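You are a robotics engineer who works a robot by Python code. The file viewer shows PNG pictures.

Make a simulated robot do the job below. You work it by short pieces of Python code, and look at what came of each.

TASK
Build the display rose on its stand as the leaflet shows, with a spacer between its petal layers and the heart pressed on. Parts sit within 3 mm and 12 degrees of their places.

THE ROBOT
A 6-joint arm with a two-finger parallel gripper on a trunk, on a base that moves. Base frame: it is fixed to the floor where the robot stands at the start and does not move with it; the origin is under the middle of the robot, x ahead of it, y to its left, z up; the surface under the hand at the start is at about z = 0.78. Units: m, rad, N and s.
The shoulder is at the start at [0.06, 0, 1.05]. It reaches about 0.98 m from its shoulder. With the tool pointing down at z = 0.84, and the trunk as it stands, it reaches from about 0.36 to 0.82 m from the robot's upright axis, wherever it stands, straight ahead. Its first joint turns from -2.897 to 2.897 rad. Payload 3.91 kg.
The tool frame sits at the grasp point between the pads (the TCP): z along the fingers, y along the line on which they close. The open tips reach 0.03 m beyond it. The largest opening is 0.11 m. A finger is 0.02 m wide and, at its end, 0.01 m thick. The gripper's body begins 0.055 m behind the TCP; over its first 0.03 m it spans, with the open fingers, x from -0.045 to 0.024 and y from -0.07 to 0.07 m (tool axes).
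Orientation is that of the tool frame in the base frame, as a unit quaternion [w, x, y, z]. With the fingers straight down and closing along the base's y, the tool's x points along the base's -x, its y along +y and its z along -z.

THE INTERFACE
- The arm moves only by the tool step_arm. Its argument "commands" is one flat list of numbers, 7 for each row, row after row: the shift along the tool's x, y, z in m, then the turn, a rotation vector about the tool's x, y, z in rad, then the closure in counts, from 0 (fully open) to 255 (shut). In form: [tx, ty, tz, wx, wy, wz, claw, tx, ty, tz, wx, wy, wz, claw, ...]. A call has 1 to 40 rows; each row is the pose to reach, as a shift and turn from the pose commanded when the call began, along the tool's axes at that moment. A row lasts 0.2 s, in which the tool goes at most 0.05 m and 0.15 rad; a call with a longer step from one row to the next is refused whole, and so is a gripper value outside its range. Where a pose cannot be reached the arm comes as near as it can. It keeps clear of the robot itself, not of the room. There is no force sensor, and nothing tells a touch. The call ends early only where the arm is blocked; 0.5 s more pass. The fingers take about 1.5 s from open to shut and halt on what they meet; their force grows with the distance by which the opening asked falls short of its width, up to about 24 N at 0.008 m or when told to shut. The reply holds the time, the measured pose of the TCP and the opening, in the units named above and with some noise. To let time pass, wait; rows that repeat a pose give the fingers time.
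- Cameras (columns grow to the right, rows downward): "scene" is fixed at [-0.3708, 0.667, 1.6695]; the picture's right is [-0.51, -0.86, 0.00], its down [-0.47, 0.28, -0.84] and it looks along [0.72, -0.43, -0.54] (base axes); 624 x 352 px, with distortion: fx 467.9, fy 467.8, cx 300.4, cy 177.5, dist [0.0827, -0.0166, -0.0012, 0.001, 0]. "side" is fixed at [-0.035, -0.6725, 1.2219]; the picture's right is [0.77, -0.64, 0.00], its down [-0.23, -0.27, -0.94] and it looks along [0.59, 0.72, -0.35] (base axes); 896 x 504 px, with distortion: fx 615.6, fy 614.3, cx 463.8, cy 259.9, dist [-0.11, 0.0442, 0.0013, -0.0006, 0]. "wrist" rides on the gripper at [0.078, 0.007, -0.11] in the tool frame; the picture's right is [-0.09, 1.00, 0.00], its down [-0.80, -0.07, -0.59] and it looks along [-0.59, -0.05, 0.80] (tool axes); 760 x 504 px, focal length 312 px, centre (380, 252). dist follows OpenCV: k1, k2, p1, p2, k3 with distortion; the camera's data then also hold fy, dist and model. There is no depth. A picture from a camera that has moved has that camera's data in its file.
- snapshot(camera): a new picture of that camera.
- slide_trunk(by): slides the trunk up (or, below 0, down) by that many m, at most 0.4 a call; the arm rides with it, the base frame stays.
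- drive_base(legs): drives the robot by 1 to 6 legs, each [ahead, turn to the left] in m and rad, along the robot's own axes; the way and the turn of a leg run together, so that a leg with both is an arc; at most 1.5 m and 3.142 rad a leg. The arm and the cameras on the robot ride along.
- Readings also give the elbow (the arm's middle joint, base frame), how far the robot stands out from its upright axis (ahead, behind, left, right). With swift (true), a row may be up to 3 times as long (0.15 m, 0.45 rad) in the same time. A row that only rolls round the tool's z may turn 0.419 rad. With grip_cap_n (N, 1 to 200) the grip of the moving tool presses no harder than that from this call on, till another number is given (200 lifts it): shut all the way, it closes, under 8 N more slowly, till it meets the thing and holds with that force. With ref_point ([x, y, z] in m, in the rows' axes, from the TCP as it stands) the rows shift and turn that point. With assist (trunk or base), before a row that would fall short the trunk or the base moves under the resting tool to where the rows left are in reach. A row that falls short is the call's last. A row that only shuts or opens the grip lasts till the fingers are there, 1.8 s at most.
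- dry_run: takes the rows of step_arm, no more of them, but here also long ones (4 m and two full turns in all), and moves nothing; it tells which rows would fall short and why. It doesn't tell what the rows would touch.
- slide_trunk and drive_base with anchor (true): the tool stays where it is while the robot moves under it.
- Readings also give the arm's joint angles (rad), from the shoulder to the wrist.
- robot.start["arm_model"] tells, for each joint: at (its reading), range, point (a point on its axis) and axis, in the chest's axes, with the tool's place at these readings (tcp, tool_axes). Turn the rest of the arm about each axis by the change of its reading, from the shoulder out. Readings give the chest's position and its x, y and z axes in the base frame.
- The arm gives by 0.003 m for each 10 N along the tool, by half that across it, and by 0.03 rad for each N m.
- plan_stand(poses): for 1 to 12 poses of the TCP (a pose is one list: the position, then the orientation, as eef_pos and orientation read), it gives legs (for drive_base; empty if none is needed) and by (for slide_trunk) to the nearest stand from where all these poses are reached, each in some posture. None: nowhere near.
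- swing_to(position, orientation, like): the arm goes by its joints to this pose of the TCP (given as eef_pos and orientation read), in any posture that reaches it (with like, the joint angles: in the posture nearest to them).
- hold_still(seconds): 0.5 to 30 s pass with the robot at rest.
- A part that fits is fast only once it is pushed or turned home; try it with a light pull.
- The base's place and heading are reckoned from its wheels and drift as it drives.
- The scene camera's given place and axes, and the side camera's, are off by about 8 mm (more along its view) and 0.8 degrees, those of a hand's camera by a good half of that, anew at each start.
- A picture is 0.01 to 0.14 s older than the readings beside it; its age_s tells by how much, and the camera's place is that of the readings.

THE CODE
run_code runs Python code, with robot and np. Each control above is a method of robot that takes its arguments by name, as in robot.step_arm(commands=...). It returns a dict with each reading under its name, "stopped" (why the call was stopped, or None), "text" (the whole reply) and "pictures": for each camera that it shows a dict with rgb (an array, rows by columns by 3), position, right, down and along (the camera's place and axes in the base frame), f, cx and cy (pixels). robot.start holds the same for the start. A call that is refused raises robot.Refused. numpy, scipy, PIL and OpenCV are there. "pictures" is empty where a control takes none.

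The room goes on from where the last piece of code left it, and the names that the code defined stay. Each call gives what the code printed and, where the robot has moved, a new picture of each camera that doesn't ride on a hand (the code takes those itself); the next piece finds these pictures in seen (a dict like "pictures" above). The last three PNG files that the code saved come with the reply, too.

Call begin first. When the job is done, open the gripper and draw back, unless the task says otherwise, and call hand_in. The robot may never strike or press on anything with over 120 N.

Request:
begin()

```text
The code runs in /workdir/runs/start0.
time: 0.0
eef_pos: [0.4283, 0.0107, 1.0503]
orientation: [0.0, 0.0, 1.0, 0.001]
opening: 0.1102
joint angles: [-0.031, 0.035, 0.0, 2.185, 0.0, 0.922, 0.031]
elbow: [0.1116, 0.0029, 1.4469]
trunk travel left (down, up): [-0.475, 0.135]
robot x, y, heading: [0.0031, 0.0015, -0.003]
stands out: [0.475, 0.26, 0.263, 0.263]
chest position: [0.0008, -0.0004, 1.0496]
chest axes: [[1.0, 0.0, -0.0001], [0.0, 1.0, 0.0], [0.0001, 0.0, 1.0]]
at 0 s; pictures: scene, side
```

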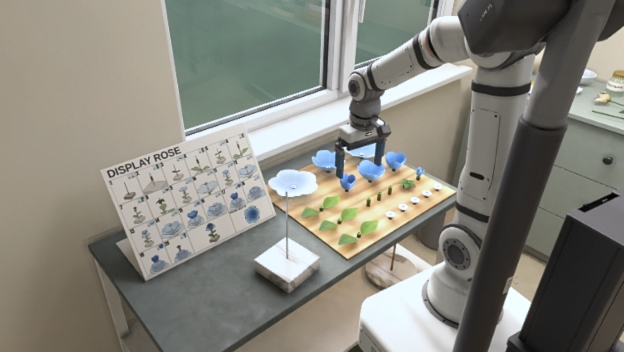

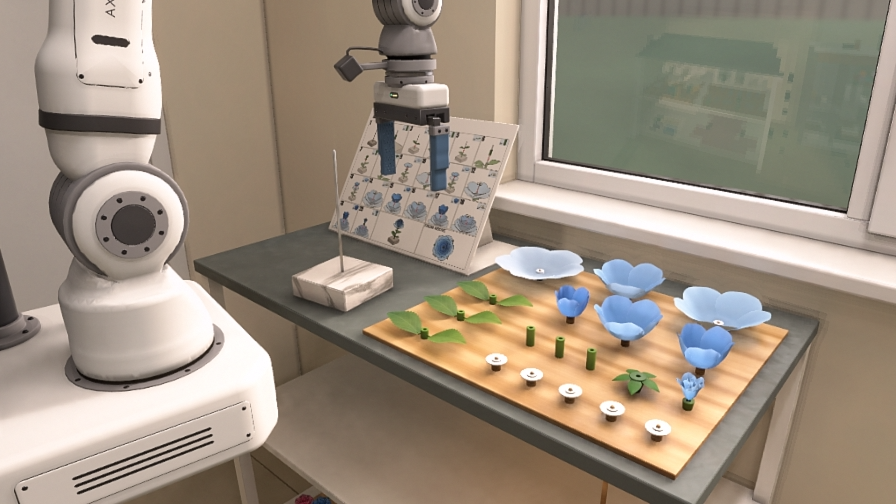

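```python
import json
from PIL import Image
print({k:(v if k!='pictures' else list(v.keys())) for k,v in robot.start.items()})
r=robot.snapshot(camera='wrist')
p=r['pictures']['wrist']
print({k:v for k,v in p.items() if k!='rgb'})
Image.fromarray(p['rgb']).save('w.png')
s=robot.start['pictures']['scene']
print({k:v for k,v in s.items() if k!='rgb'})
Image.fromarray(s['rgb']).crop((90,120,290,290)).resize((1200,1020),Image.LANCZOS).save('s.png')
```

```text
{'stopped': None, 'text': 'time: 0.0\neef_pos: [0.4283, 0.0107, 1.0503]\norientation: [0.0, 0.0, 1.0, 0.001]\nopening: 0.1102\njoint angles: [-0.031, 0.035, 0.0, 2.185, 0.0, 0.922, 0.031]\nelbow: [0.1116, 0.0029, 1.4469]\ntrunk travel left (down, up): [-0.475, 0.135]\nrobot x, y, heading: [0.0031, 0.0015, -0.003]\nstands out: [0.475, 0.26, 0.263, 0.263]\nchest position: [0.0008, -0.0004, 1.0496]\nchest axes: [[1.0, 0.0, -0.0001], [0.0, 1.0, 0.0], [0.0001, 0.0, 1.0]]', 'time': 0.0, 'eef_pos': [0.4283, 0.0107, 1.0503], 'orientation': [0.0, 0.0, 1.0, 0.001], 'opening': 0.1102, 'joint angles': [-0.031, 0.035, 0.0, 2.185, 0.0, 0.922, 0.031], 'elbow': [0.1116, 0.0029, 1.4469], 'trunk travel left (down, up)': [-0.475, 0.135], 'robot x, y, heading': [0.0031, 0.0015, -0.003], 'stands out': [0.475, 0.26, 0.263, 0.263], 'chest position': [0.0008, -0.0004, 1.0496], 'chest axes': [[1.0, 0.0, -0.0001], [0.0, 1.0, 0.0], [0.0001, 0.0, 1.0]], 'pictures': ['scene', 'wrist', 'side'], 'arm_model': {'at': [-0.03072, 0.03491, 0.0, 2.18463, 0.0, 0.92223, 0.03072], 'range': [[-2.86234, 2.86234], [-1.46608, 2.05949], [0.0, 0.0], [0.03491, 2.56563], [-2.86234, 2.86234], [-2.00713, 2.00713], [-3.00197, 3.00197]], 'point': [[0.0599, 0.0, -0.1598], [0.0599, 0.0, 0.0002], [0.0641, 0.0001, 0.1201], [0.1116, 0.0015, 0.3986], [0.2288, 0.0051, 0.3572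], [0.4292, 0.0113, 0.2052], [0.4292, 0.0113, 0.1352]], 'axis': [[0.0001, 0.0, -1.0], [-0.0306, 0.9995, 0.0], [0.0, 0.0, 0.0], [-0.0306, 0.9995, 0.0], [0.7966, 0.0244, -0.6041], [-0.0306, 0.9995, 0.0], [-0.0001, 0.0, -1.0]], 'slides': [False, False, False, False, False, False, False], 'tcp': [0.4292, 0.0113, 0.0002], 'tool_axes': [[-1.0, 0.0, 0.0001], [0.0, 1.0, 0.0], [-0.0001, 0.0, -1.0]]}}
{'position': array([0.3514, 0.0173, 1.1598]), 'right': array([8.86e-02, 9.96e-01, 6.00e-04]), 'down': array([ 0.8013, -0.0717,  0.594 ]), 'along': array([ 0.5917, -0.0521, -0.8044]), 'f': 312.2, 'cx': 380.0, 'cy': 252.0, 'age_s': 0.045}
{'position': array([-0.3708,  0.667 ,  1.6695]), 'right': array([-0.5143, -0.8576,  0.    ]), 'down': array([-0.4662,  0.2795, -0.8394]), 'along': array([ 0.7199, -0.4316, -0.5436]), 'f': 467.9, 'cx': 300.4, 'cy': 177.5, 'fy': 467.8, 'dist': array([ 0.0827, -0.0166, -0.0012,  0.001 ,  0.    ]), 'model': 'radial', 'age_s': 0.044}
at 0 s; pictures: w.png, s.png
```

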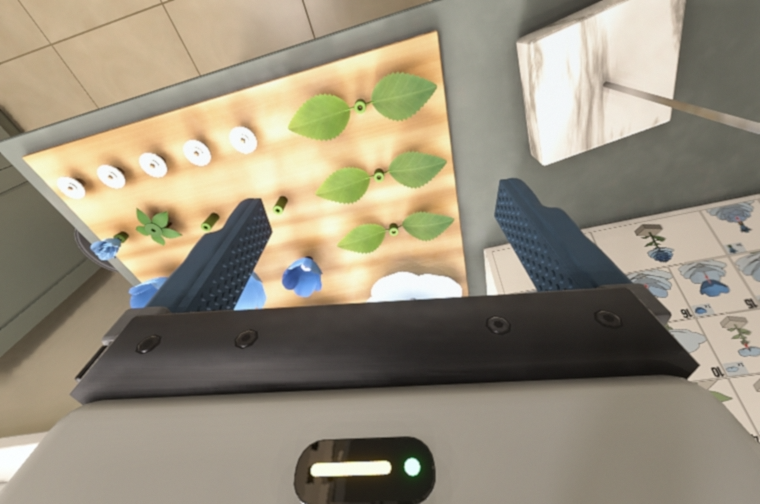

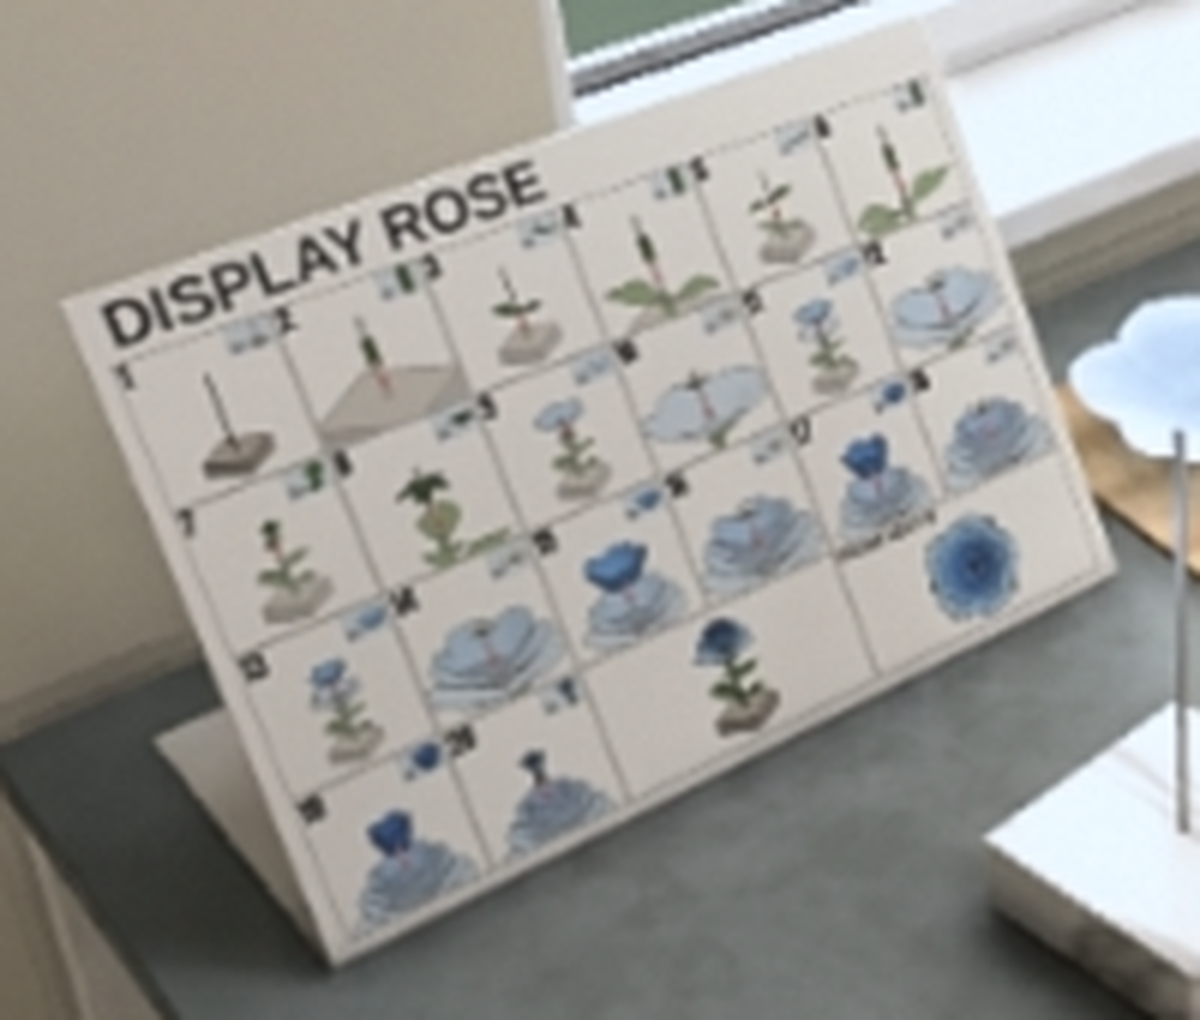

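```python
import cv2
from scipy.spatial.transform import Rotation as Rot
np.set_printoptions(precision=4,suppress=True,linewidth=150)
def q2R(q): return Rot.from_quat([q[1],q[2],q[3],q[0]]).as_matrix()
def R2q(R):
    q=Rot.from_matrix(R).as_quat(); return [q[3],q[0],q[1],q[2]]
def Kd(c):
    K=np.array([[c['f'],0,c['cx']],[0,c.get('fy',c['f']),c['cy']],[0,0,1.]])
    return K,np.array(c.get('dist',np.zeros(5)),float)
def camR(c):
    M=np.array([c['right'],c['down'],c['along']],float).T
    u,s,vt=np.linalg.svd(M); return u@vt
def ray(c,uv):
    K,d=Kd(c)
    n=cv2.undistortPoints(np.array([[uv]],float),K,d)[0,0]
    v=camR(c)@np.array([n[0],n[1],1]); return np.array(c['position'],float),v/np.linalg.norm(v)
def proj(c,P):
    K,d=Kd(c); P=np.atleast_2d(np.array(P,float))
    X=(P-c['position'])@camR(c)
    uv,_=cv2.projectPoints(X.reshape(-1,1,3),np.zeros(3),np.zeros(3),K,d)
    return uv.reshape(-1,2).squeeze()
def onz(c,uv,z):
    o,v=ray(c,uv); return o+v*(z-o[2])/v[2]
def tri(obs):
    A=np.zeros((3,3));b=np.zeros(3);rs=[]
    for c,uv in obs:
        o,v=ray(c,uv);M=np.eye(3)-np.outer(v,v);A+=M;b+=M@o;rs.append((o,M))
    P=np.linalg.solve(A,b)
    return P,np.array([np.linalg.norm(M@(P-o)) for o,M in rs])
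S0=robot.start['pictures']
sc,sd,wr=S0['scene'],S0['side'],S0['wrist']
print('rod top',tri([(sc,(286.5,192)),(sd,(334.5,150))]))
print('rod base',tri([(sc,(287,258)),(sd,(342,270)),(wr,(605,85))]))
print('leaf BL',tri([(sc,(146,281)),(sd,(329,229))]))
print('leaf BR',tri([(sc,(275,215)),(sd,(470,274))]))
print('leaf TR',tri([(sc,(244,123)),(sd,(519,125))]))
print('board near-left',tri([(sc,(348,259)),(sd,(364,330)),(wr,(437,31))]))
print('board near-right',tri([(sc,(457,191)),(sd,(675,476)),(wr,(23,157))]))
print(onz(sd,(787,331),0.785))
Image.fromarray(sd['rgb']).crop((340,220,820,490)).resize((1440,810),Image.LANCZOS).save('s.png')
```

```text
rod top (array([0.431 , 0.225 , 1.0371]), array([0.001, 0.001]))
rod base (array([0.4254, 0.2264, 0.8285]), array([0.0038, 0.0045, 0.0069]))
leaf BL (array([0.5772, 0.5579, 0.7908]), array([0.0008, 0.0008]))
leaf BR (array([0.6524, 0.1445, 0.7891]), array([0.0004, 0.0004]))
leaf TR (array([0.7896, 0.1659, 1.0507]), array([0.0004, 0.0004]))
board near-left (array([0.3712, 0.0692, 0.7939]), array([0.003 , 0.0064, 0.0079]))
board near-right (array([ 0.4494, -0.4225,  0.7934]), array([0.0052, 0.0027, 0.0067]))
[ 0.8892 -0.3484  0.785 ]
at 0 s; pictures: s.png
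```

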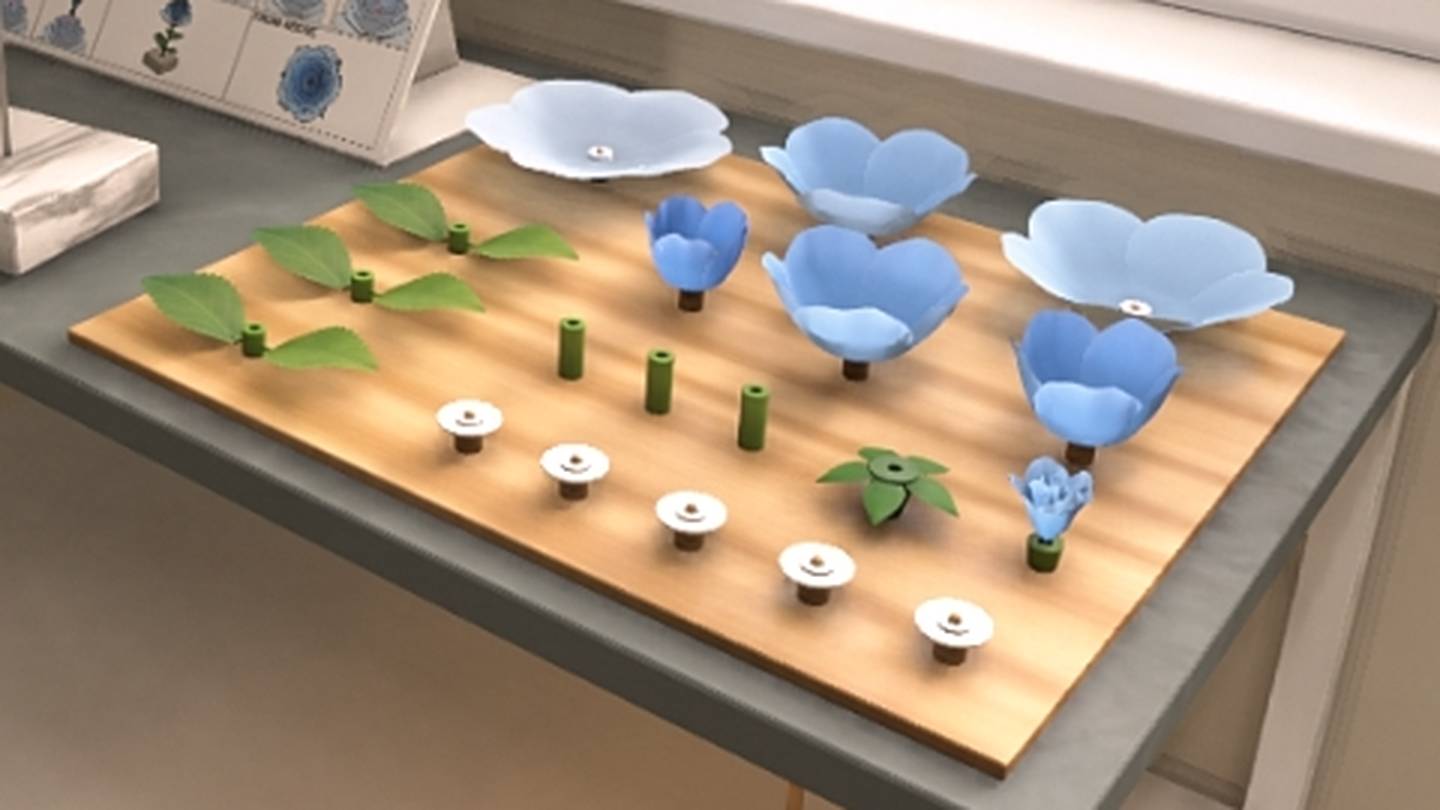

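```python
from scipy.spatial.transform import Slerp
class St: pass
G=St()
G.p=np.array([0.4292,0.0113,1.05]); G.R=np.array([[-1,0,0],[0,1,0],[0,0,-1.]]); G.claw=0; G.last=None; G.n=0
import os,pickle
os.makedirs('pics',exist_ok=True)
def rows_to(wps,v=0.04,w=0.12,claw=None,hold=0):
    if claw is None: claw=G.claw
    p0,R0=G.p,G.R; poses=[]; pa,Ra=p0,R0
    for wp in wps:
        pb=np.array(wp[0],float); Rb=Ra if wp[1] is None else wp[1]
        vv=wp[2] if len(wp)>2 else v
        rv=Rot.from_matrix(Ra.T@Rb).as_rotvec()
        n=max(1,int(np.ceil(max(np.linalg.norm(pb-pa)/vv,np.linalg.norm(rv)/w)-1e-9)))
        for i in range(1,n+1):
            poses.append((pa+(pb-pa)*i/n, Ra@Rot.from_rotvec(rv*i/n).as_matrix()))
        pa,Ra=pb,Rb
    poses+= [poses[-1]]*hold
    return poses,claw
def enc(poses,claw):
    out=[]
    for p,R in poses:
        out+=list(G.R.T@(p-G.p))+list(Rot.from_matrix(G.R.T@R).as_rotvec())+[claw]
    return [float(x) for x in out]
def path(wps,v=0.04,w=0.12,claw=None,hold=0,quiet=False,**kw):
    poses,claw=rows_to(wps,v,w,claw,hold)
    for i in range(0,len(poses),40):
        ch=poses[i:i+40]
        r=robot.step_arm(commands=enc(ch,claw),**kw)
        G.last=r; G.claw=claw
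        if r['stopped']:
            print('STOPPED',r['stopped'],r['text'])
            G.p=np.array(r['eef_pos']);G.R=q2R(r['orientation'])
            raise RuntimeError('stopped')
        G.p,G.R=ch[-1]
    e=np.array(r['eef_pos'])-G.p; er=Rot.from_matrix(q2R(r['orientation'])@G.R.T).as_rotvec()
    if not quiet or np.linalg.norm(e)>0.003: print('at',G.p,'err mm',(e*1000).round(1),'rot',er.round(3),'open',r['opening'],'t',r['time'])
    return r
def go(p,R=None,**kw): return path([(p,R)],**kw)
def dry(wps):
    poses=[];Ra=G.R
    for wp in wps:
        Ra=Ra if wp[1] is None else wp[1]; poses.append((np.array(wp[0],float),Ra))
    return robot.dry_run(commands=enc(poses,G.claw))['text']
def Rdown(yaw=0,pitch=0,roll=0):
    # yaw about base z; pitch>0 points the fingers forward; (degrees)
    return Rot.from_euler('z',yaw,degrees=True).as_matrix()@Rot.from_euler('y',-pitch,degrees=True).as_matrix()@Rot.from_euler('x',roll,degrees=True).as_matrix()@np.array([[-1,0,0],[0,1,0],[0,0,-1.]])
CAMT=np.array([0.078,0.007,-0.11])
LOG=[]
def snap(cam='wrist',save=None):
    r=robot.snapshot(camera=cam); c=dict(r['pictures'][cam])
    c['cmd_p']=G.p.copy(); c['cmd_R']=G.R.copy(); c['eef']=np.array(r['eef_pos']); c['q']=np.array(r['orientation']); c['joints']=np.array(r['joint angles']); c['opening']=r['opening']; c['cam']=cam; c['chest']=np.array(r['chest position'])
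    c['id']=len(LOG); LOG.append(c)
    if save: Image.fromarray(c['rgb']).save(save)
    return c
def crop(c,box,s,fn,rot=False):
    im=Image.fromarray(c['rgb'] if isinstance(c,dict) else c).crop(box)
    im=im.resize((int(im.width*s),int(im.height*s)),Image.BICUBIC)
    if rot: im=im.rotate(180)
    im.save(fn)
E=[]
for i in range(8):
    c=snap(); E.append(np.r_[c['eef'],c['q'],c['position'],c['joints']])
print(np.array(E))
Rl=Rdown(10,44)
cam=np.array([0.466,0.35,1.06])
pl=cam-Rl@CAMT
print(pl)
print(dry([([0.43,0.011,1.17],None),([0.5,0.35,1.17],Rl),(pl,None)]))
```

```text
Traceback (most recent call last):
  File "code3", line 64, in <module>
    c=snap(); E.append(np.r_[c['eef'],c['q'],c['position'],c['joints']])
  File "code3", line 53, in snap
    c['cmd_p']=G.p.copy(); c['cmd_R']=G.R.copy(); c['eef']=np.array(r['eef_pos']); c['q']=np.array(r['orientation']); c['joints']=np.array(r['joint angles']); c['opening']=r['opening']; c['cam']=cam; c['chest']=np.array(r['chest position'])
                                                                    ~^^^^^^^^^^^
KeyError: 'eef_pos'
at 0 s; pictures: none, as the robot has not moved
```

```python
r=robot.snapshot(camera='wrist'); print({k:v for k,v in r.items() if k!='pictures'})
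def snap(cam='wrist',save=None):
    r=robot.snapshot(camera=cam); c=dict(r['pictures'][cam])
    c['cmd_p']=G.p.copy(); c['cmd_R']=G.R.copy(); c['cam']=cam
    c['last']={k:v for k,v in (G.last or {}).items() if k not in('pictures','text')}
    c['id']=len(LOG); LOG.append(c)
    if save: Image.fromarray(c['rgb']).save(save)
    return c
def crop(c,box,s,fn,rot=False):
    im=Image.fromarray(c['rgb'] if isinstance(c,dict) else c).crop(box)
    im=im.resize((int(im.width*s),int(im.height*s)),Image.BICUBIC)
    if rot: im=im.rotate(180)
    im.save(fn)
E=[]
for i in range(5):
    c=snap(); E.append(np.r_[c['position'],c['right'],c['along']])
print(np.array(E))
for i in range(5):
    r=robot.hold_still(seconds=0.5); print(r['eef_pos'],r['orientation'],r['joint angles'],r['opening'],snap()['position'])
Rl=Rdown(10,44)
cam=np.array([0.466,0.35,1.06])
pl=cam-Rl@CAMT
print(pl)
print(dry([([0.43,0.011,1.17],None),([0.5,0.35,1.17],Rl),(pl,None)]))
```

```text
{'stopped': None, 'text': 'taken', 'taken': ''}
[[ 0.3514  0.0173  1.1598  0.0886  0.996   0.0006  0.5917 -0.0521 -0.8044]
 [ 0.3514  0.0173  1.1598  0.0886  0.996   0.0006  0.5917 -0.0521 -0.8044]
 [ 0.3514  0.0173  1.1598  0.0886  0.996   0.0006  0.5917 -0.0521 -0.8044]
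 [ 0.3514  0.0173  1.1598  0.0886  0.996   0.0006  0.5917 -0.0521 -0.8044]
 [ 0.3514  0.0173  1.1598  0.0886  0.996   0.0006  0.5917 -0.0521 -0.8044]]
[0.4282, 0.0107, 1.0502] [0.0, 0.0, 1.0, 0.001] [-0.031, 0.035, 0.0, 2.185, 0.0, 0.922, 0.031] 0.1102 [0.3514 0.0173 1.1598]
[0.4283, 0.0107, 1.0502] [0.0, 0.0, 1.0, 0.001] [-0.031, 0.035, 0.0, 2.185, 0.0, 0.922, 0.031] 0.1102 [0.3514 0.0173 1.1598]
[0.4283, 0.0107, 1.0503] [0.0, 0.0, 1.0, 0.001] [-0.031, 0.035, 0.0, 2.185, 0.0, 0.922, 0.031] 0.1102 [0.3514 0.0173 1.1598]
[0.4283, 0.0107, 1.0503] [0.0, 0.0, 1.0, 0.001] [-0.031, 0.035, 0.0, 2.185, 0.0, 0.922, 0.031] 0.1102 [0.3514 0.0173 1.1598]
[0.4283, 0.0107, 1.0502] [0.0, 0.0, 1.0, 0.001] [-0.031, 0.035, 0.0, 2.185, 0.0, 0.922, 0.031] 0.1102 [0.3514 0.0173 1.1598]
[0.5977 0.3661 1.0351]
every row is in reach
at 3 s; pictures: scene, side
```

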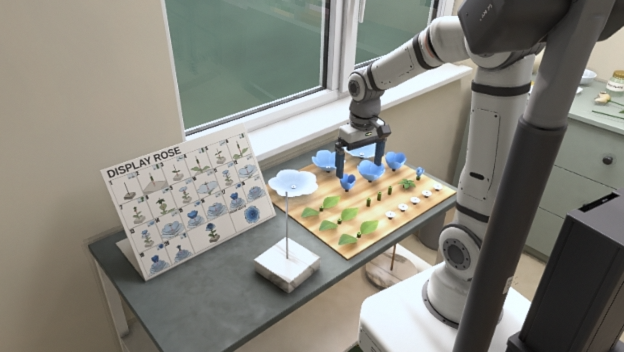

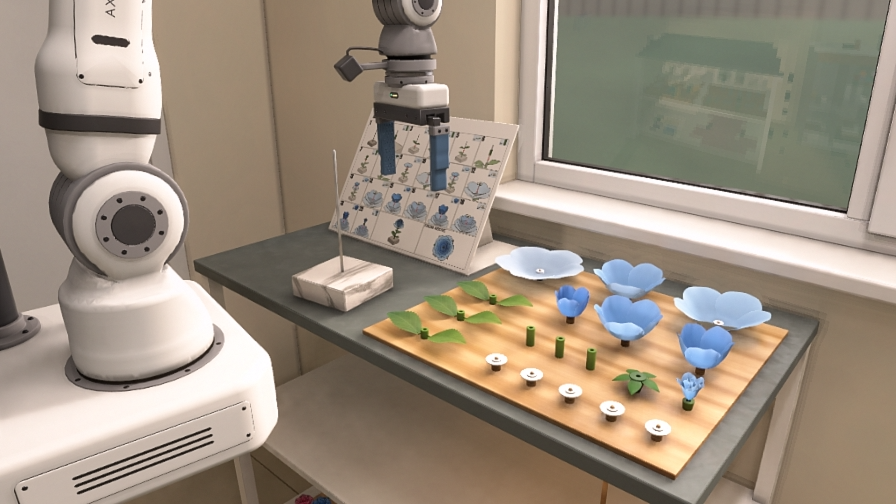

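```python
G.p=np.array([0.4283,0.0107,1.0503])
path([([0.45,0.011,1.17],None),([0.55,0.37,1.17],Rl)])
go(pl+[0,0.01,0.02])
c=snap(); crop(c,(0,0,760,504),2,'w.png',rot=True)
```

```text
at [0.55 0.37 1.17] err mm [1.  0.9 1.3] rot [-0.002  0.    -0.003] open 0.1102 t 5.9
at [0.5977 0.3761 1.0551] err mm [ 1.  -1.5 -0.3] rot [-0.002  0.    -0.005] open 0.1102 t 7.2
at 7 s; pictures: scene, side, w.png
```

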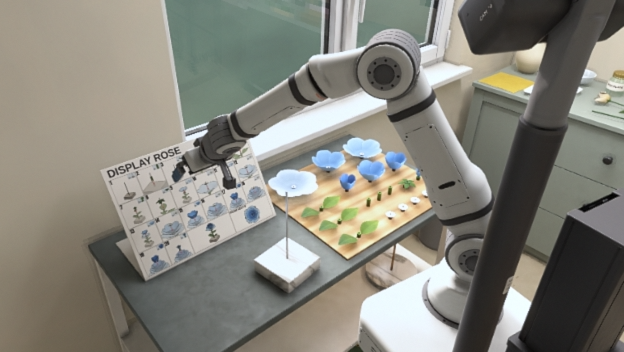

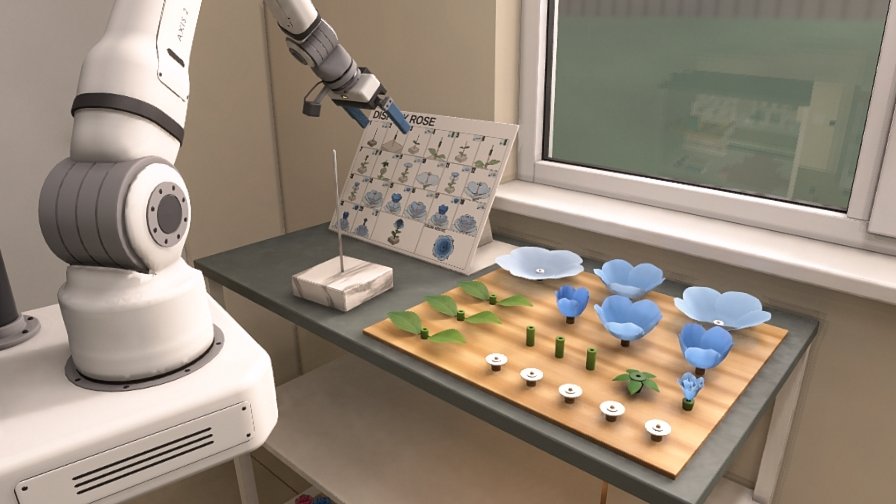

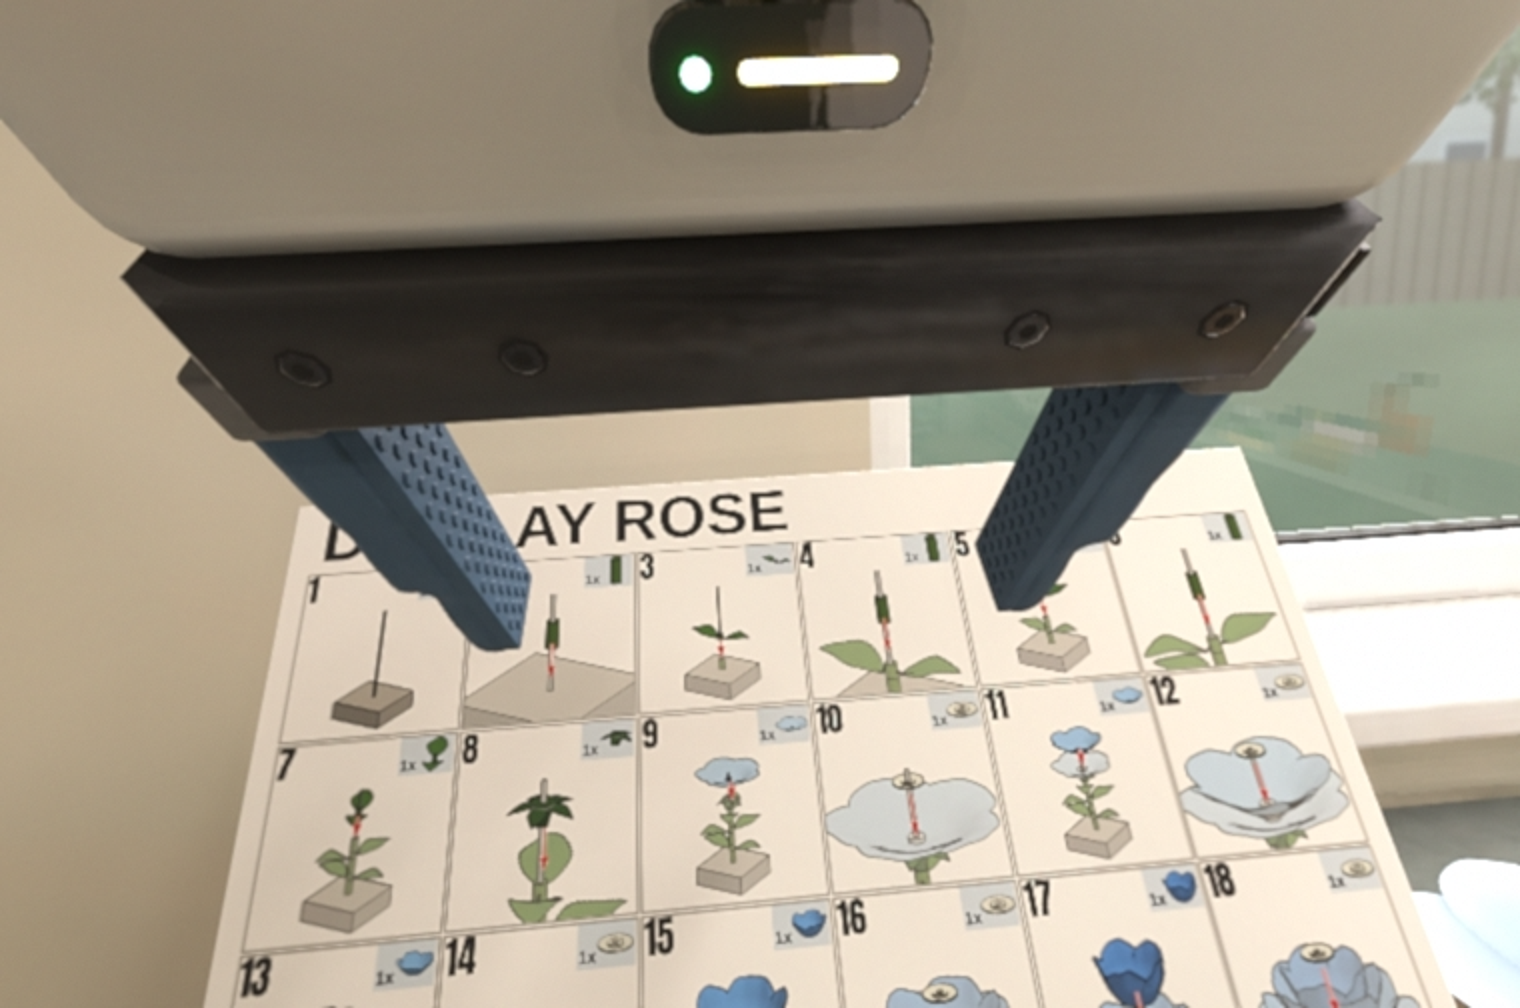

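```python
BL=np.array([0.5772,0.5579,0.7908]);BR=np.array([0.6524,0.1445,0.7891]);TR=np.array([0.7896,0.1659,1.0507])
lr=(BR-BL);LW=np.linalg.norm(lr);lr/=LW; lu=TR-BR; lu-=lr*(lu@lr); LH=np.linalg.norm(lu); lu/=LH; ln=np.cross(lr,lu)
print(LW,LH,ln)
c0=c
print(proj(c,[TR,BL+lu*LH]), 'seen',(760-1240/2,504-447/2),(760-300/2,504-507/2))
def handpts():
    P=[]
    for x in(-0.045,-0.01,0.03):
        for y in np.linspace(-0.07,0.07,7):
            for z in(-0.055,-0.085,-0.11,-0.13): P.append((x,y,z))
    for z in np.arange(-0.32,-0.12,0.02):
        for a in np.arange(0,6.28,0.5): P.append((0.055*np.cos(a),0.055*np.sin(a),z))
    for x in(0.06,0.09,0.12):
        for y in(-0.02,0.007,0.035):
            for z in(-0.095,-0.125,-0.16): P.append((x,y,z))
    for y in(-0.065,0.065):
        for x in(-0.01,0.01):
            for z in(-0.04,0,0.03): P.append((x,y,z))
    return np.array(P)
HP=handpts()
ROD=np.array([0.428,0.2255])
def clear(p,R):
    W=p+HP@R.T
    dz=np.maximum(0,W[:,2]-1.04); d=np.sqrt(((W[:,:2]-ROD)**2).sum(1)+dz**2)
    return round(d.min(),3), round(((W-BL)@ln).min(),3), round(W[:,2].min(),3)
def leafview(a,b,pitch,gap=0.025,yaw=10):
    R=Rdown(yaw,pitch); T=BL+lr*a+lu*b
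    vd=R@np.array([-np.sin(0.2),0,np.cos(0.2)])
    for D in np.arange(0.12,0.4,0.002):
        p=T-vd*D-R@CAMT
        if clear(p,R)[1]>=gap: return p,R
for b in(0.21,0.15,0.09,0.04):
    for a in(0.08,0.21,0.34):
        for pit in (30,40,52):
            p,R=leafview(a,b,pit); print(a,b,pit,p,clear(p,R))
```

```text
0.4201874462665442 0.29615941355449327 [-0.8687 -0.16    0.4687]
[[142.4934 289.407 ]
 [602.741  259.5392]] seen (140.0, 280.5) (610.0, 250.5)
0.08 0.21 30 [0.6774 0.487  1.0726] (np.float64(0.245), np.float64(0.025), np.float64(1.042))
0.08 0.21 40 [0.6703 0.4858 1.0615] (np.float64(0.224), np.float64(0.026), np.float64(1.032))
0.08 0.21 52 [0.6638 0.4846 1.0502] (np.float64(0.209), np.float64(0.026), np.float64(1.014))
0.21 0.21 30 [0.7006 0.3591 1.0721] (np.float64(0.162), np.float64(0.025), np.float64(1.041))
0.21 0.21 40 [0.6936 0.3579 1.061 ] (np.float64(0.129), np.float64(0.026), np.float64(1.032))
0.21 0.21 52 [0.687  0.3567 1.0496] (np.float64(0.102), np.float64(0.026), np.float64(1.014))
0.34 0.21 30 [0.7239 0.2312 1.0715] (np.float64(0.15), np.float64(0.025), np.float64(1.041))
0.34 0.21 40 [0.7168 0.23   1.0604] (np.float64(0.112), np.float64(0.026), np.float64(1.031))
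0.34 0.21 52 [0.7103 0.2288 1.0491] (np.float64(0.08), np.float64(0.026), np.float64(1.013))
0.08 0.15 30 [0.6497 0.4822 1.0196] (np.float64(0.218), np.float64(0.025), np.float64(0.989))
0.08 0.15 40 [0.6426 0.4809 1.0085] (np.float64(0.204), np.float64(0.026), np.float64(0.979))
0.08 0.15 52 [0.6361 0.4798 0.9972] (np.float64(0.192), np.float64(0.026), np.float64(0.961))
0.21 0.15 30 [0.6729 0.3543 1.0191] (np.float64(0.117), np.float64(0.025), np.float64(0.988))
0.21 0.15 40 [0.6658 0.353  1.008 ] (np.float64(0.09), np.float64(0.026), np.float64(0.979))
0.21 0.15 52 [0.6593 0.3519 0.9966] (np.float64(0.081), np.float64(0.026), np.float64(0.961))
0.34 0.15 30 [0.6962 0.2264 1.0185] (np.float64(0.099), np.float64(0.025), np.float64(0.988))
0.34 0.15 40 [0.6891 0.2251 1.0074] (np.float64(0.065), np.float64(0.026), np.float64(0.978))
0.34 0.15 52 [0.6826 0.224  0.9961] (np.float64(0.052), np.float64(0.026), np.float64(0.96))
0.08 0.09 30 [0.622  0.4774 0.9666] (np.float64(0.201), np.float64(0.025), np.float64(0.936))
0.08 0.09 40 [0.6149 0.4761 0.9555] (np.float64(0.188), np.float64(0.026), np.float64(0.926))
0.08 0.09 52 [0.6084 0.475  0.9441] (np.float64(0.168), np.float64(0.026), np.float64(0.908))
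0.21 0.09 30 [0.6452 0.3495 0.9661] (np.float64(0.083), np.float64(0.025), np.float64(0.935))
0.21 0.09 40 [0.6381 0.3482 0.955 ] (np.float64(0.073), np.float64(0.026), np.float64(0.926))
0.21 0.09 52 [0.6316 0.3471 0.9436] (np.float64(0.051), np.float64(0.026), np.float64(0.908))
0.34 0.09 30 [0.6685 0.2216 0.9655] (np.float64(0.053), np.float64(0.025), np.float64(0.935))
0.34 0.09 40 [0.6614 0.2203 0.9544] (np.float64(0.036), np.float64(0.026), np.float64(0.925))
0.34 0.09 52 [0.6549 0.2192 0.9431] (np.float64(0.023), np.float64(0.026), np.float64(0.907))
0.08 0.04 30 [0.5989 0.4733 0.9224] (np.float64(0.188), np.float64(0.025), np.float64(0.891))
0.08 0.04 40 [0.5918 0.4721 0.9113] (np.float64(0.172), np.float64(0.026), np.float64(0.882))
0.08 0.04 52 [0.5853 0.4709 0.9   ] (np.float64(0.162), np.float64(0.026), np.float64(0.864))
0.21 0.04 30 [0.6221 0.3454 0.9219] (np.float64(0.07), np.float64(0.025), np.float64(0.891))
0.21 0.04 40 [0.6151 0.3442 0.9108] (np.float64(0.058), np.float64(0.026), np.float64(0.881))
0.21 0.04 52 [0.6085 0.343  0.8995] (np.float64(0.032), np.float64(0.026), np.float64(0.863))
0.34 0.04 30 [0.6454 0.2175 0.9214] (np.float64(0.031), np.float64(0.025), np.float64(0.89))
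0.34 0.04 40 [0.6383 0.2163 0.9103] (np.float64(0.015), np.float64(0.026), np.float64(0.881))
0.34 0.04 52 [0.6318 0.2151 0.8989] (np.float64(0.007), np.float64(0.026), np.float64(0.863))
at 7 s; pictures: none, as the robot has not moved
```

```python
def rect(c,a0,a1,b0,b1,s=6000):
    aa,bb=np.meshgrid(np.arange(a0,a1,1/s),np.arange(b1,b0,-1/s))
    P=BL+aa[...,None]*lr+bb[...,None]*lu
    X=(P-c['position'])@camR(c)
    u=(X[...,0]/X[...,2]*c['f']+c['cx']).astype('f4');v=(X[...,1]/X[...,2]*c['f']+c['cy']).astype('f4')
    return cv2.remap(c['rgb'],u,v,cv2.INTER_CUBIC)
LV={}
for a,b,pit in[(0.11,0.215,52),(0.31,0.215,52),(0.31,0.15,45),(0.11,0.15,52)]:
    p,R=leafview(a,b,pit,gap=0.028); go(p,R,v=0.03,quiet=True); LV[(a,b)]=snap()
Image.fromarray(np.vstack([rect(LV[(0.11,0.215)],0,0.22,0.175,0.26,7000),rect(LV[(0.31,0.215)],0.2,0.42,0.175,0.26,7000)[:,:1540]])).save('a.png')
Image.fromarray(np.vstack([rect(LV[(0.11,0.15)],0,0.22,0.115,0.2,7000),rect(LV[(0.31,0.15)],0.2,0.42,0.115,0.2,7000)[:,:1540]])).save('b.png')
```

```text
at 13 s; pictures: scene, side, a.png, b.png
```

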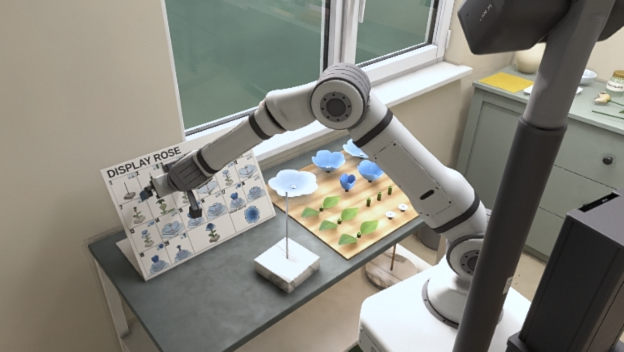

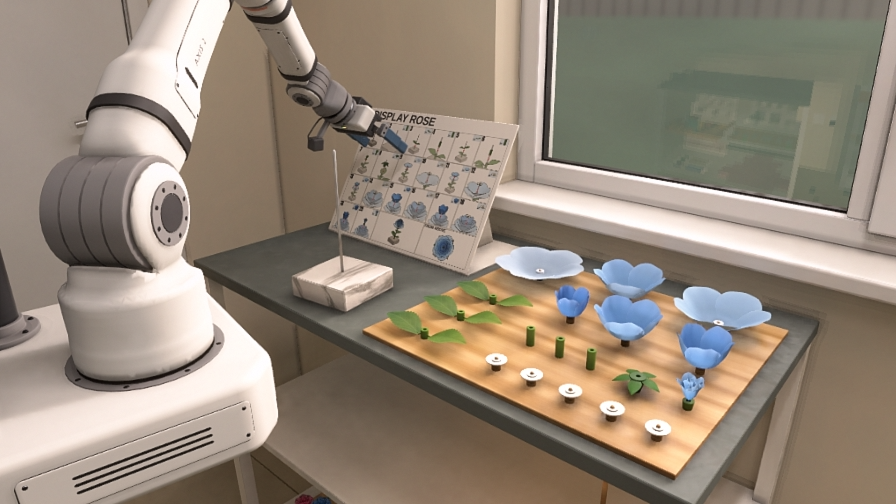

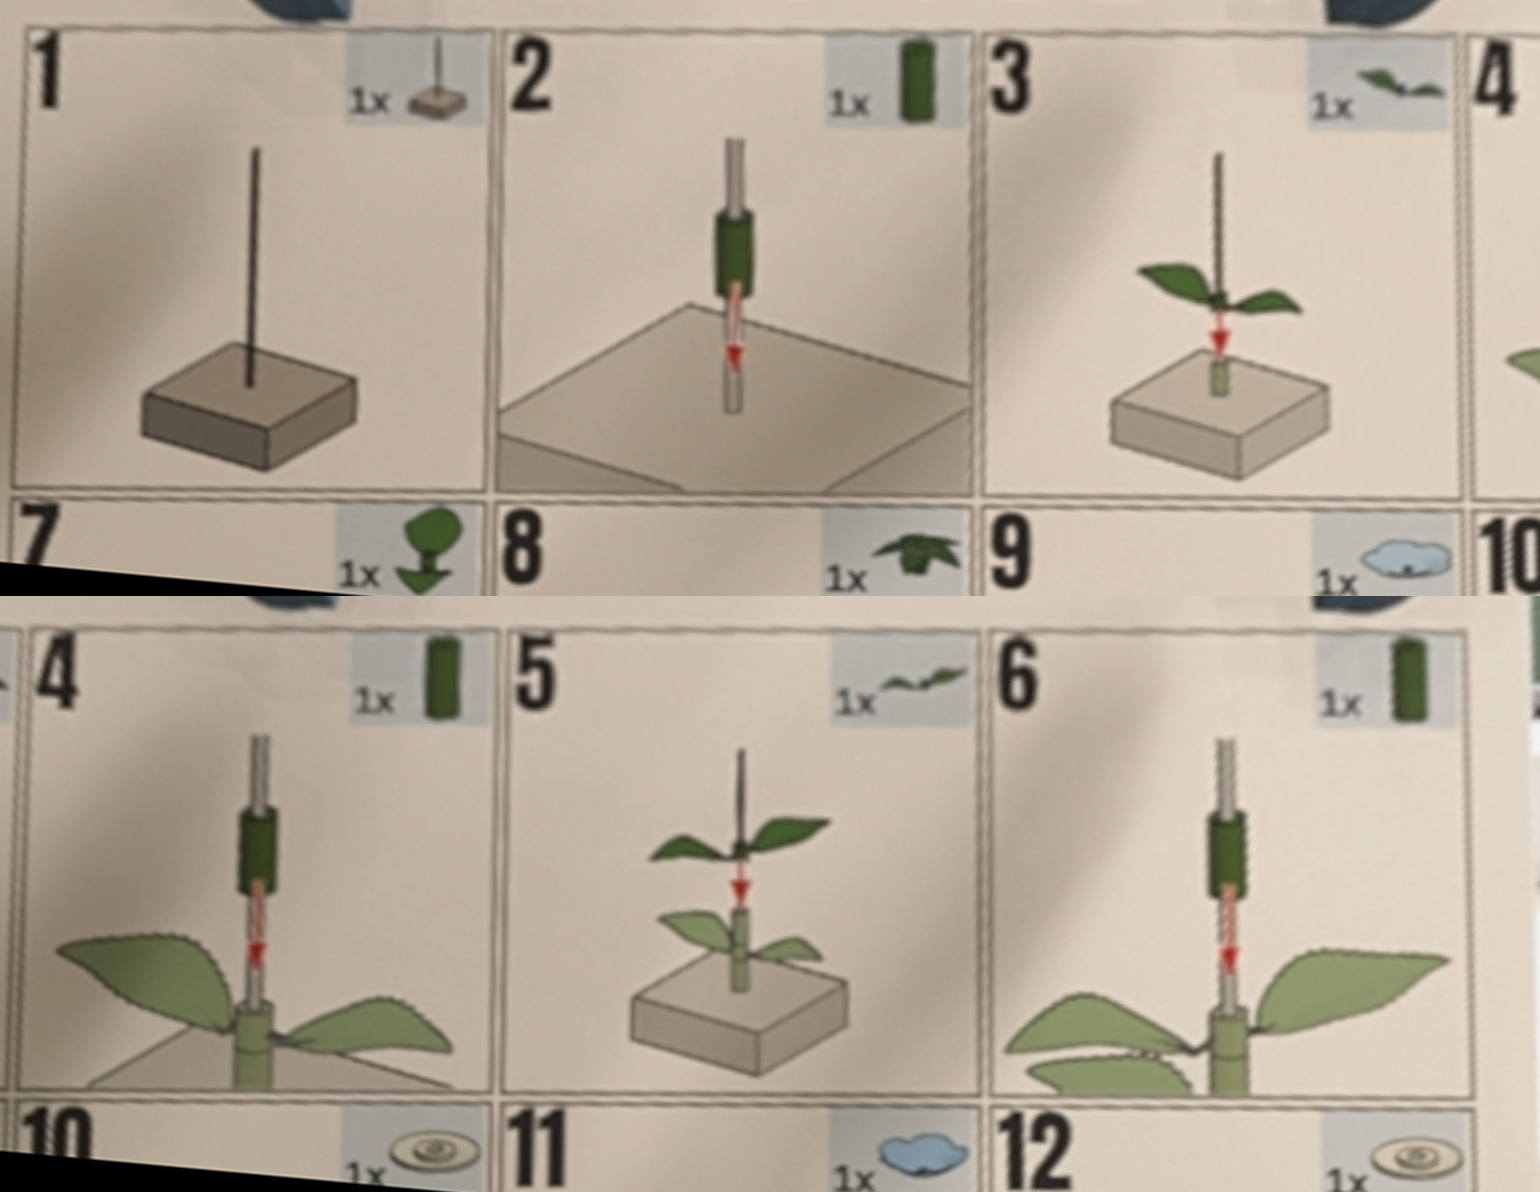

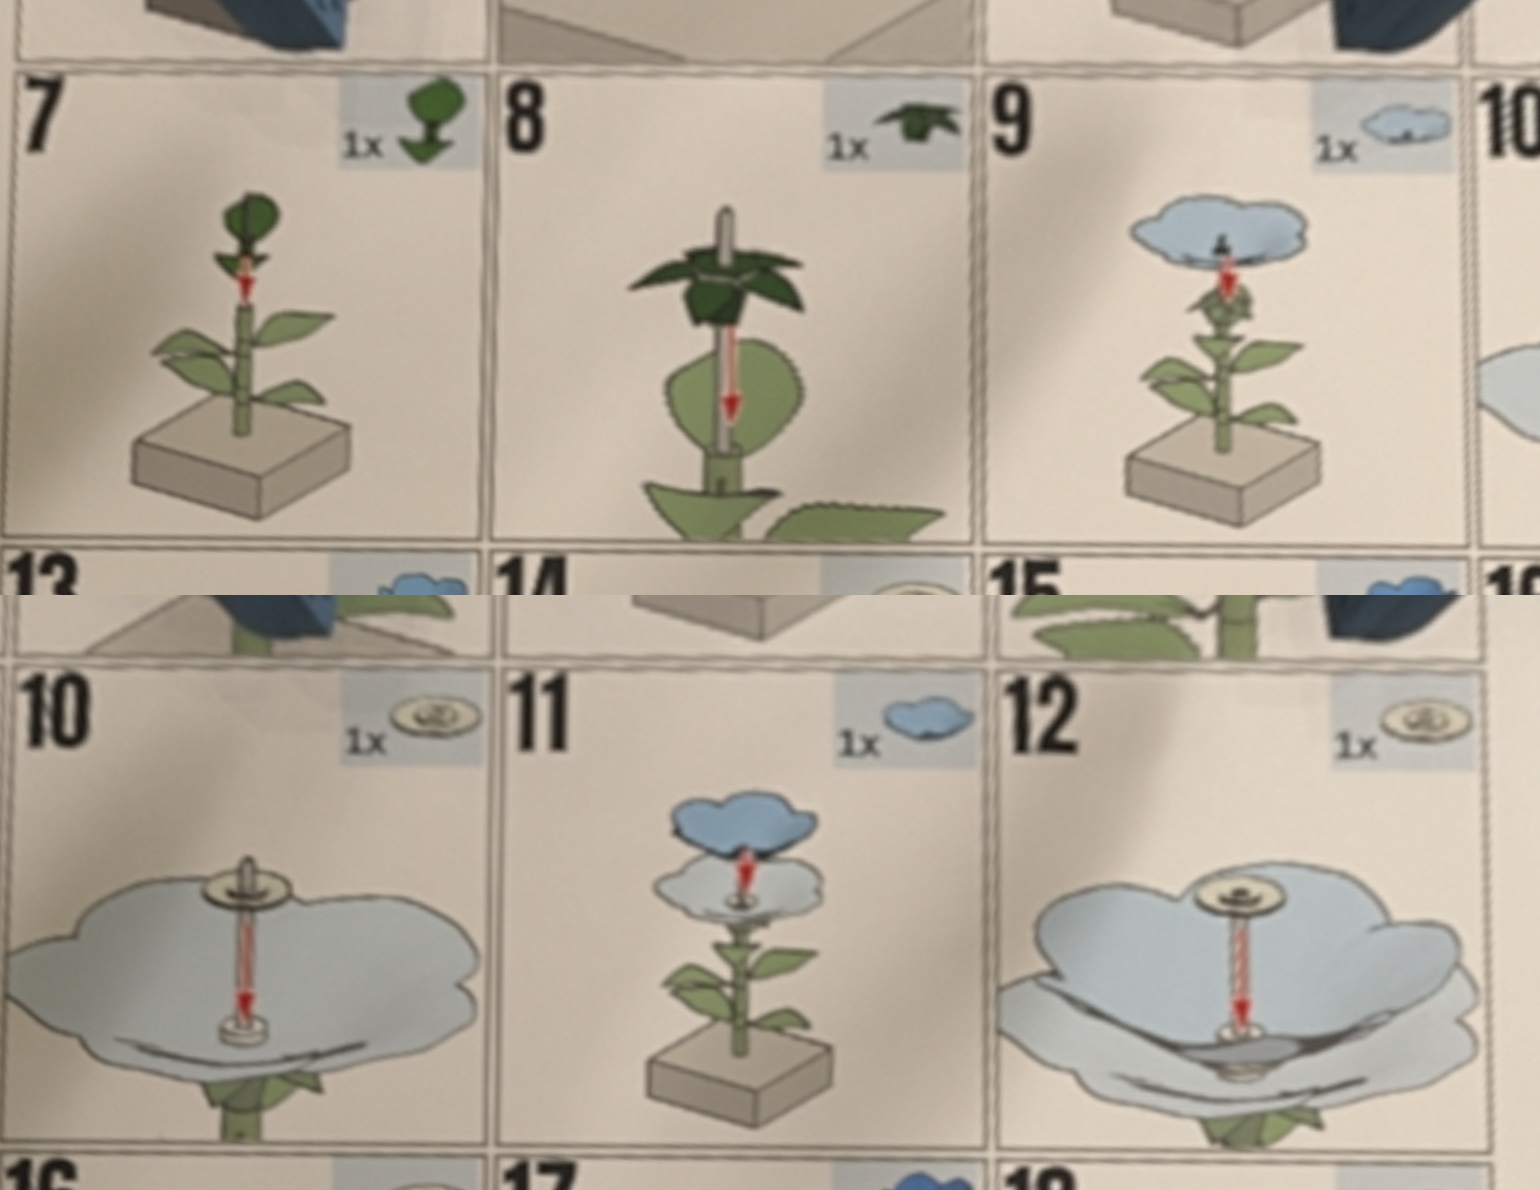

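```python
for a,b,pit in[(0.11,0.095,50),(0.08,0.04,50),(0.19,0.04,40),(0.2,0.095,35),(0.31,0.095,28),(0.33,0.05,22)]:
    p,R=leafview(a,b,pit,gap=0.028); print(clear(p,R)); 
    assert clear(p,R)[0]>0.04
    go(p,R,v=0.025,quiet=True); LV[(a,b)]=snap()
Image.fromarray(np.vstack([rect(LV[(0.11,0.095)],0,0.22,0.055,0.135,7000),rect(LV[(0.31,0.095)],0.2,0.42,0.055,0.135,7000)[:,:1540]])).save('a.png')
Image.fromarray(np.vstack([rect(LV[(0.08,0.04)],0,0.22,-0.005,0.075,7000),rect(LV[(0.19,0.04)],0.12,0.34,-0.005,0.075,7000)[:,:1540]])).save('b.png')
Image.fromarray(rect(LV[(0.33,0.05)],0.27,0.42,-0.005,0.075,10000)).save('c.png')
```

```text
(np.float64(0.145), np.float64(0.028), np.float64(0.92))
at [0.6151 0.4457 0.9512] err mm [ 2.3  0.1 -2.4] rot [-0.001 -0.004 -0.001] open 0.1102 t 13.8
(np.float64(0.162), np.float64(0.028), np.float64(0.872))
(np.float64(0.075), np.float64(0.028), np.float64(0.883))
(np.float64(0.085), np.float64(0.028), np.float64(0.936))
(np.float64(0.061), np.float64(0.028), np.float64(0.944))
(np.float64(0.052), np.float64(0.029), np.float64(0.913))
at 20 s; pictures: scene, side, a.png, b.png, c.png
```

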